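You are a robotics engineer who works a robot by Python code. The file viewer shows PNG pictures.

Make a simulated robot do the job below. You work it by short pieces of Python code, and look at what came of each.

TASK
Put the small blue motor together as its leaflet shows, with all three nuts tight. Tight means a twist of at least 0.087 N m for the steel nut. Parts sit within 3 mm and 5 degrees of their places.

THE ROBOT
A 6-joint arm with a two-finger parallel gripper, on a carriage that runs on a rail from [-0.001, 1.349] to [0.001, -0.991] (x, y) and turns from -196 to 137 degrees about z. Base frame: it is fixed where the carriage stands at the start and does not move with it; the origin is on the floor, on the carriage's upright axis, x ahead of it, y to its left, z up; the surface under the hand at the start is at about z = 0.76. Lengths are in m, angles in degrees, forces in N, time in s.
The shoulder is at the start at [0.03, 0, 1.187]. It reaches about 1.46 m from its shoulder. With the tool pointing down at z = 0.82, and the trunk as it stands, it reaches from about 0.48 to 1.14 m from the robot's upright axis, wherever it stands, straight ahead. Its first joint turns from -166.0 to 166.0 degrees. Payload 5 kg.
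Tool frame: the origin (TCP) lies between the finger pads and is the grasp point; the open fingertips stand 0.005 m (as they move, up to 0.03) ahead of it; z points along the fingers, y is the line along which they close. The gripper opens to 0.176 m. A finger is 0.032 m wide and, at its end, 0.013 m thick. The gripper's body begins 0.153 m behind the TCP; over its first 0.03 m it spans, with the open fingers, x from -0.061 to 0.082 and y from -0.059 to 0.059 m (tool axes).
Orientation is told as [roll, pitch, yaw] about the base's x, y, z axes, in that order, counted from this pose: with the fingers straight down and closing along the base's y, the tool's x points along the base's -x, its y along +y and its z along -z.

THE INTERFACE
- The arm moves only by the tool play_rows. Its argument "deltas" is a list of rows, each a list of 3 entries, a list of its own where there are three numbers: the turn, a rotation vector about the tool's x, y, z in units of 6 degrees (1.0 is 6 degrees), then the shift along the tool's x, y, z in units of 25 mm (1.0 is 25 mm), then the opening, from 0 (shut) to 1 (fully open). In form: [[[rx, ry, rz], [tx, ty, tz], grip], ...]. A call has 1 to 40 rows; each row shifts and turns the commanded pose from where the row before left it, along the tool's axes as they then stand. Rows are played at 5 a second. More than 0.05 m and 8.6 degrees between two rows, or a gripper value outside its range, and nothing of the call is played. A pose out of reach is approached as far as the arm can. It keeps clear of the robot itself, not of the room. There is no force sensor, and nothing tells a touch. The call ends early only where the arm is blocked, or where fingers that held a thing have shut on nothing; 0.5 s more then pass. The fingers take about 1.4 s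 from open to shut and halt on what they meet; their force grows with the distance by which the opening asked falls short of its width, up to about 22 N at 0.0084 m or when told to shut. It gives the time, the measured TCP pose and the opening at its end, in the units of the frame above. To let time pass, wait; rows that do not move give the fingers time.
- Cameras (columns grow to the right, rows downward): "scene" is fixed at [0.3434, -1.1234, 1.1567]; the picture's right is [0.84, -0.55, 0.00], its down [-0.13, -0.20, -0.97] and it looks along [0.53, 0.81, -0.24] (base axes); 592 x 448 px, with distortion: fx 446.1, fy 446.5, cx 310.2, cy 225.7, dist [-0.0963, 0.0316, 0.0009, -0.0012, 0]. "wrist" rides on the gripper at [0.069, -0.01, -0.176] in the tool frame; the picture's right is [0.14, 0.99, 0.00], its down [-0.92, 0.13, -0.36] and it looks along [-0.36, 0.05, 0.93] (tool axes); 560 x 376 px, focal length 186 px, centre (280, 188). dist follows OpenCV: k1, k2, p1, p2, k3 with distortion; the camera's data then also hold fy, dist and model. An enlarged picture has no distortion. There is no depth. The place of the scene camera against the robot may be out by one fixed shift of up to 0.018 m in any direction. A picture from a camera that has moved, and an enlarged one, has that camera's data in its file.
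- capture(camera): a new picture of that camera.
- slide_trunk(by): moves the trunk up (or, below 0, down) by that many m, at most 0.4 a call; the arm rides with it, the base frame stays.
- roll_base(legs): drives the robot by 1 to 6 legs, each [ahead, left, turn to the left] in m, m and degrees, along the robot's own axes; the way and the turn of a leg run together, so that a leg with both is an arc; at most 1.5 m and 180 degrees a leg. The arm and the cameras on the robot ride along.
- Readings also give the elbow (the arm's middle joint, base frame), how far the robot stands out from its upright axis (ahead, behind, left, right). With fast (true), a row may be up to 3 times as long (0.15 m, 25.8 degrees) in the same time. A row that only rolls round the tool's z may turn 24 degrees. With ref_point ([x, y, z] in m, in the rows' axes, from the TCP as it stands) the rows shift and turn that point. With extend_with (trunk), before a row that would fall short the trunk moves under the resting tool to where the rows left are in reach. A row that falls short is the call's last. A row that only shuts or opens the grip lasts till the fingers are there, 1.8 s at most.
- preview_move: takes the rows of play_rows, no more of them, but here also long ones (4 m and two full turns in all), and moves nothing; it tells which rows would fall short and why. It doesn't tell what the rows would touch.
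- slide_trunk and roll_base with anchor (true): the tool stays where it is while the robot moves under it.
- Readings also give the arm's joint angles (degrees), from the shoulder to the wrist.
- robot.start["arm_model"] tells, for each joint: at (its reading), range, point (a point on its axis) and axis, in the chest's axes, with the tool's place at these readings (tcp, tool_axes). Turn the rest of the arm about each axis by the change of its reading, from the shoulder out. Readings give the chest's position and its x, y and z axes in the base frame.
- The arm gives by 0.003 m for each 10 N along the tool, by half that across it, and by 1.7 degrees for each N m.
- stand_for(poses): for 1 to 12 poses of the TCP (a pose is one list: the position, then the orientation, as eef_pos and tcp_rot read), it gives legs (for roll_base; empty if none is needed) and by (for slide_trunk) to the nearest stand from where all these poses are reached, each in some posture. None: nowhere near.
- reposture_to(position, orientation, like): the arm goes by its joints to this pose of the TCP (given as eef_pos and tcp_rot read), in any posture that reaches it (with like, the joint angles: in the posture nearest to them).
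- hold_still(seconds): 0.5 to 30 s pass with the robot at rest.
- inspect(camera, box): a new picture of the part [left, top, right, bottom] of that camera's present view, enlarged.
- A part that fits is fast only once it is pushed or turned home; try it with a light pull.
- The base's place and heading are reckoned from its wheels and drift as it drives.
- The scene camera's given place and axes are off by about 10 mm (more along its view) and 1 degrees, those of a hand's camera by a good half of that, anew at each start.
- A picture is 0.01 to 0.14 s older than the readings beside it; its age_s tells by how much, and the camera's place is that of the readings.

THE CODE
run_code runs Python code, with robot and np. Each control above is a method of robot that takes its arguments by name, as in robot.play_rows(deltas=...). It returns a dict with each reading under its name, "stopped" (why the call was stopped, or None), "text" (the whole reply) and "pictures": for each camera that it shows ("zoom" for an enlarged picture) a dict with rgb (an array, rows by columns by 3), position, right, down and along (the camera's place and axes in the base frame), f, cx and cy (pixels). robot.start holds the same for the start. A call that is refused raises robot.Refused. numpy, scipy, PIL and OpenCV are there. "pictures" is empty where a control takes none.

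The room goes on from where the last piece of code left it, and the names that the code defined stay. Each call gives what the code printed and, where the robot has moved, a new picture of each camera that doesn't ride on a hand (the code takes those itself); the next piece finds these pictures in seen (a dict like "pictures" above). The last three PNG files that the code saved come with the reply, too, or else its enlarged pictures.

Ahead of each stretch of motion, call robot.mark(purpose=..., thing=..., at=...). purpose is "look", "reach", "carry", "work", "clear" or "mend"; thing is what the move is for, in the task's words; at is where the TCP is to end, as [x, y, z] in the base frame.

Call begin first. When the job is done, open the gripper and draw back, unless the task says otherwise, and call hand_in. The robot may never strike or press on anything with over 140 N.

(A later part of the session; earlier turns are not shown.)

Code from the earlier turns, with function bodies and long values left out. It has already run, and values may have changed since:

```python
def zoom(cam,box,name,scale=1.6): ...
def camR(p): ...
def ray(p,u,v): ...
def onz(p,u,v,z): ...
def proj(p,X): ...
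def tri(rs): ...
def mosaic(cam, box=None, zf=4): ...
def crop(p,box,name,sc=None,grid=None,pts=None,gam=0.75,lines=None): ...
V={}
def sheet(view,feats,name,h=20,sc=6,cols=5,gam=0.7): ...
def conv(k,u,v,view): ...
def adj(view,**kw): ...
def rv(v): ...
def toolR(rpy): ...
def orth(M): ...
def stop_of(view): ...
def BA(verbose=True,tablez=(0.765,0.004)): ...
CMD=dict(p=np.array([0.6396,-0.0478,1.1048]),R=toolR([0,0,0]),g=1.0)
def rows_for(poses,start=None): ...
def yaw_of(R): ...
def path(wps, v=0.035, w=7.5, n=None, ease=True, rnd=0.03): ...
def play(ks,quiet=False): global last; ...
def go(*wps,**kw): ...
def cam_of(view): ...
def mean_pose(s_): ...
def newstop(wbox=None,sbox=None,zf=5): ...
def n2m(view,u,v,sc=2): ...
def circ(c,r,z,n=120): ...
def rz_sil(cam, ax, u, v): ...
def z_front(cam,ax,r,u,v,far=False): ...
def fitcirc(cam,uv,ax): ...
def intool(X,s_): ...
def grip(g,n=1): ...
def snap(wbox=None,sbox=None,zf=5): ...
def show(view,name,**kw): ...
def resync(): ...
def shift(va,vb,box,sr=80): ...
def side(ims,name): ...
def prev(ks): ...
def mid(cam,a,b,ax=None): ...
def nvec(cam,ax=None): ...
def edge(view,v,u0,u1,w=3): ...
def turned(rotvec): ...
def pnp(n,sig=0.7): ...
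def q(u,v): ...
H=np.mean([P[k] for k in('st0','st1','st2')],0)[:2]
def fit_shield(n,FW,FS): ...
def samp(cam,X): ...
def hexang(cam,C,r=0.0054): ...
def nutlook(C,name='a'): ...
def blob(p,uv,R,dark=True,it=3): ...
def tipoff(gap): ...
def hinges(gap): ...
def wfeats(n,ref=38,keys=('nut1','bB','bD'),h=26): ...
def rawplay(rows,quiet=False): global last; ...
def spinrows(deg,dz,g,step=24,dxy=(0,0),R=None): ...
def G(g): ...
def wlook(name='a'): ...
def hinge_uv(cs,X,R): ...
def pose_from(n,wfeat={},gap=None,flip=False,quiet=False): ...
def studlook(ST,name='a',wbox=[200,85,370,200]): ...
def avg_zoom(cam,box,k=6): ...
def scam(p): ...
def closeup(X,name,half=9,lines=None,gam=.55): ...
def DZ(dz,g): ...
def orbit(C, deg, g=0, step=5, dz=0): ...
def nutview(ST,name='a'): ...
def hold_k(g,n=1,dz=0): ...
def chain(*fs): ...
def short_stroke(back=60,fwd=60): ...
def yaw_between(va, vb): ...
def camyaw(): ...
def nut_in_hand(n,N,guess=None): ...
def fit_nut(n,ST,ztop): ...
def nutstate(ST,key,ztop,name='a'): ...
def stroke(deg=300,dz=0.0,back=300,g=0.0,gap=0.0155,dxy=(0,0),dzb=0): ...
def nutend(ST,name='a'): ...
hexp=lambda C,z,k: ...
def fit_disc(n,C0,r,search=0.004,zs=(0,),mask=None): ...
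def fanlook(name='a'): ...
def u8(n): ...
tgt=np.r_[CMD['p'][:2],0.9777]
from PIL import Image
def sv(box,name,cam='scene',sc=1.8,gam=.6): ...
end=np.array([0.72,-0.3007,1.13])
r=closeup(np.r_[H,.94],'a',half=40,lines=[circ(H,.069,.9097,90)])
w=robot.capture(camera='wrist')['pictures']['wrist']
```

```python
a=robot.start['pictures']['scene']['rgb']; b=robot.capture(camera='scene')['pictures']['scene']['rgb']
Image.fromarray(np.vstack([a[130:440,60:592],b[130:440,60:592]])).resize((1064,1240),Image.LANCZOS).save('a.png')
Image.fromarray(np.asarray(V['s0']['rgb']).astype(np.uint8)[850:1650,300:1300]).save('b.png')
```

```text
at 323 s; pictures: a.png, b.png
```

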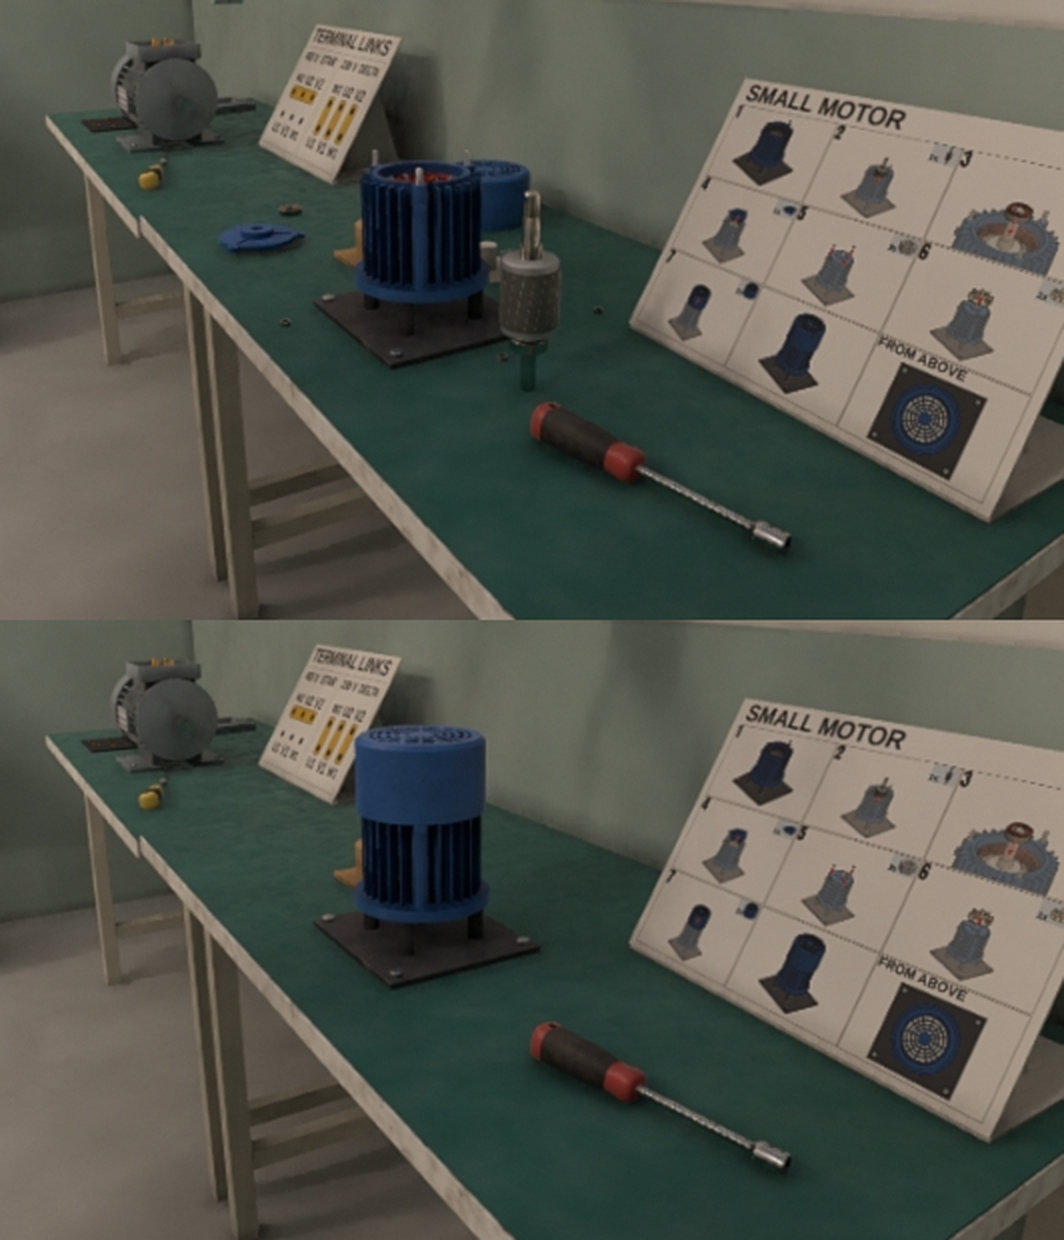

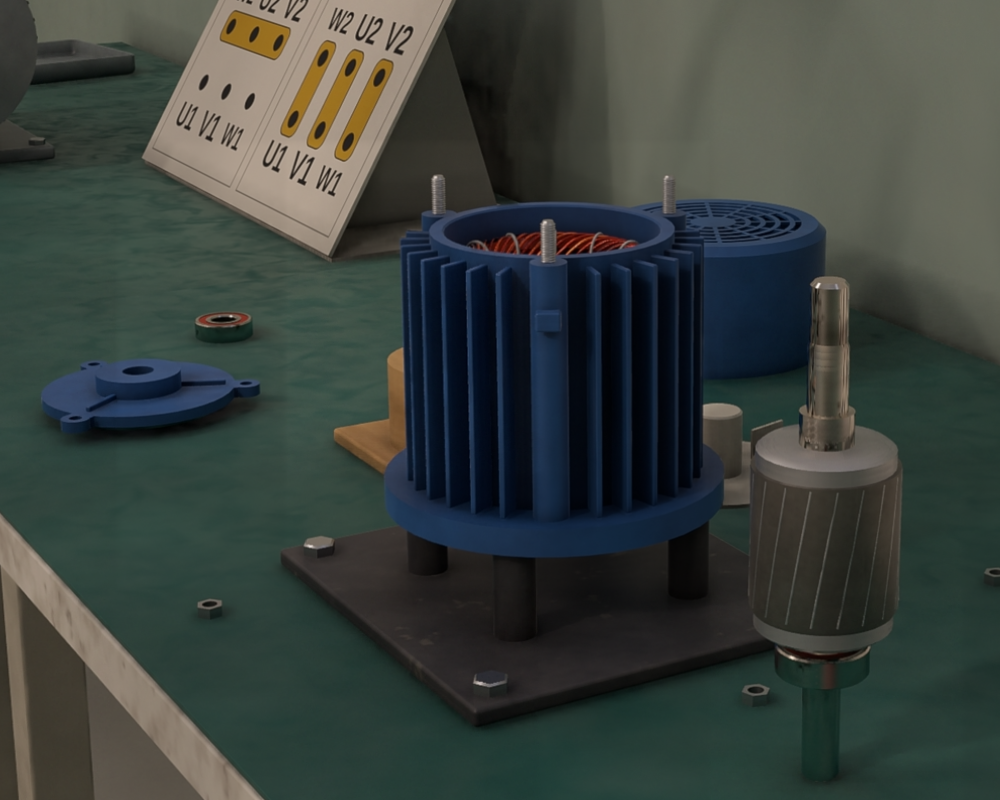

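Request:
hand_in()

```text
Handed in.
```

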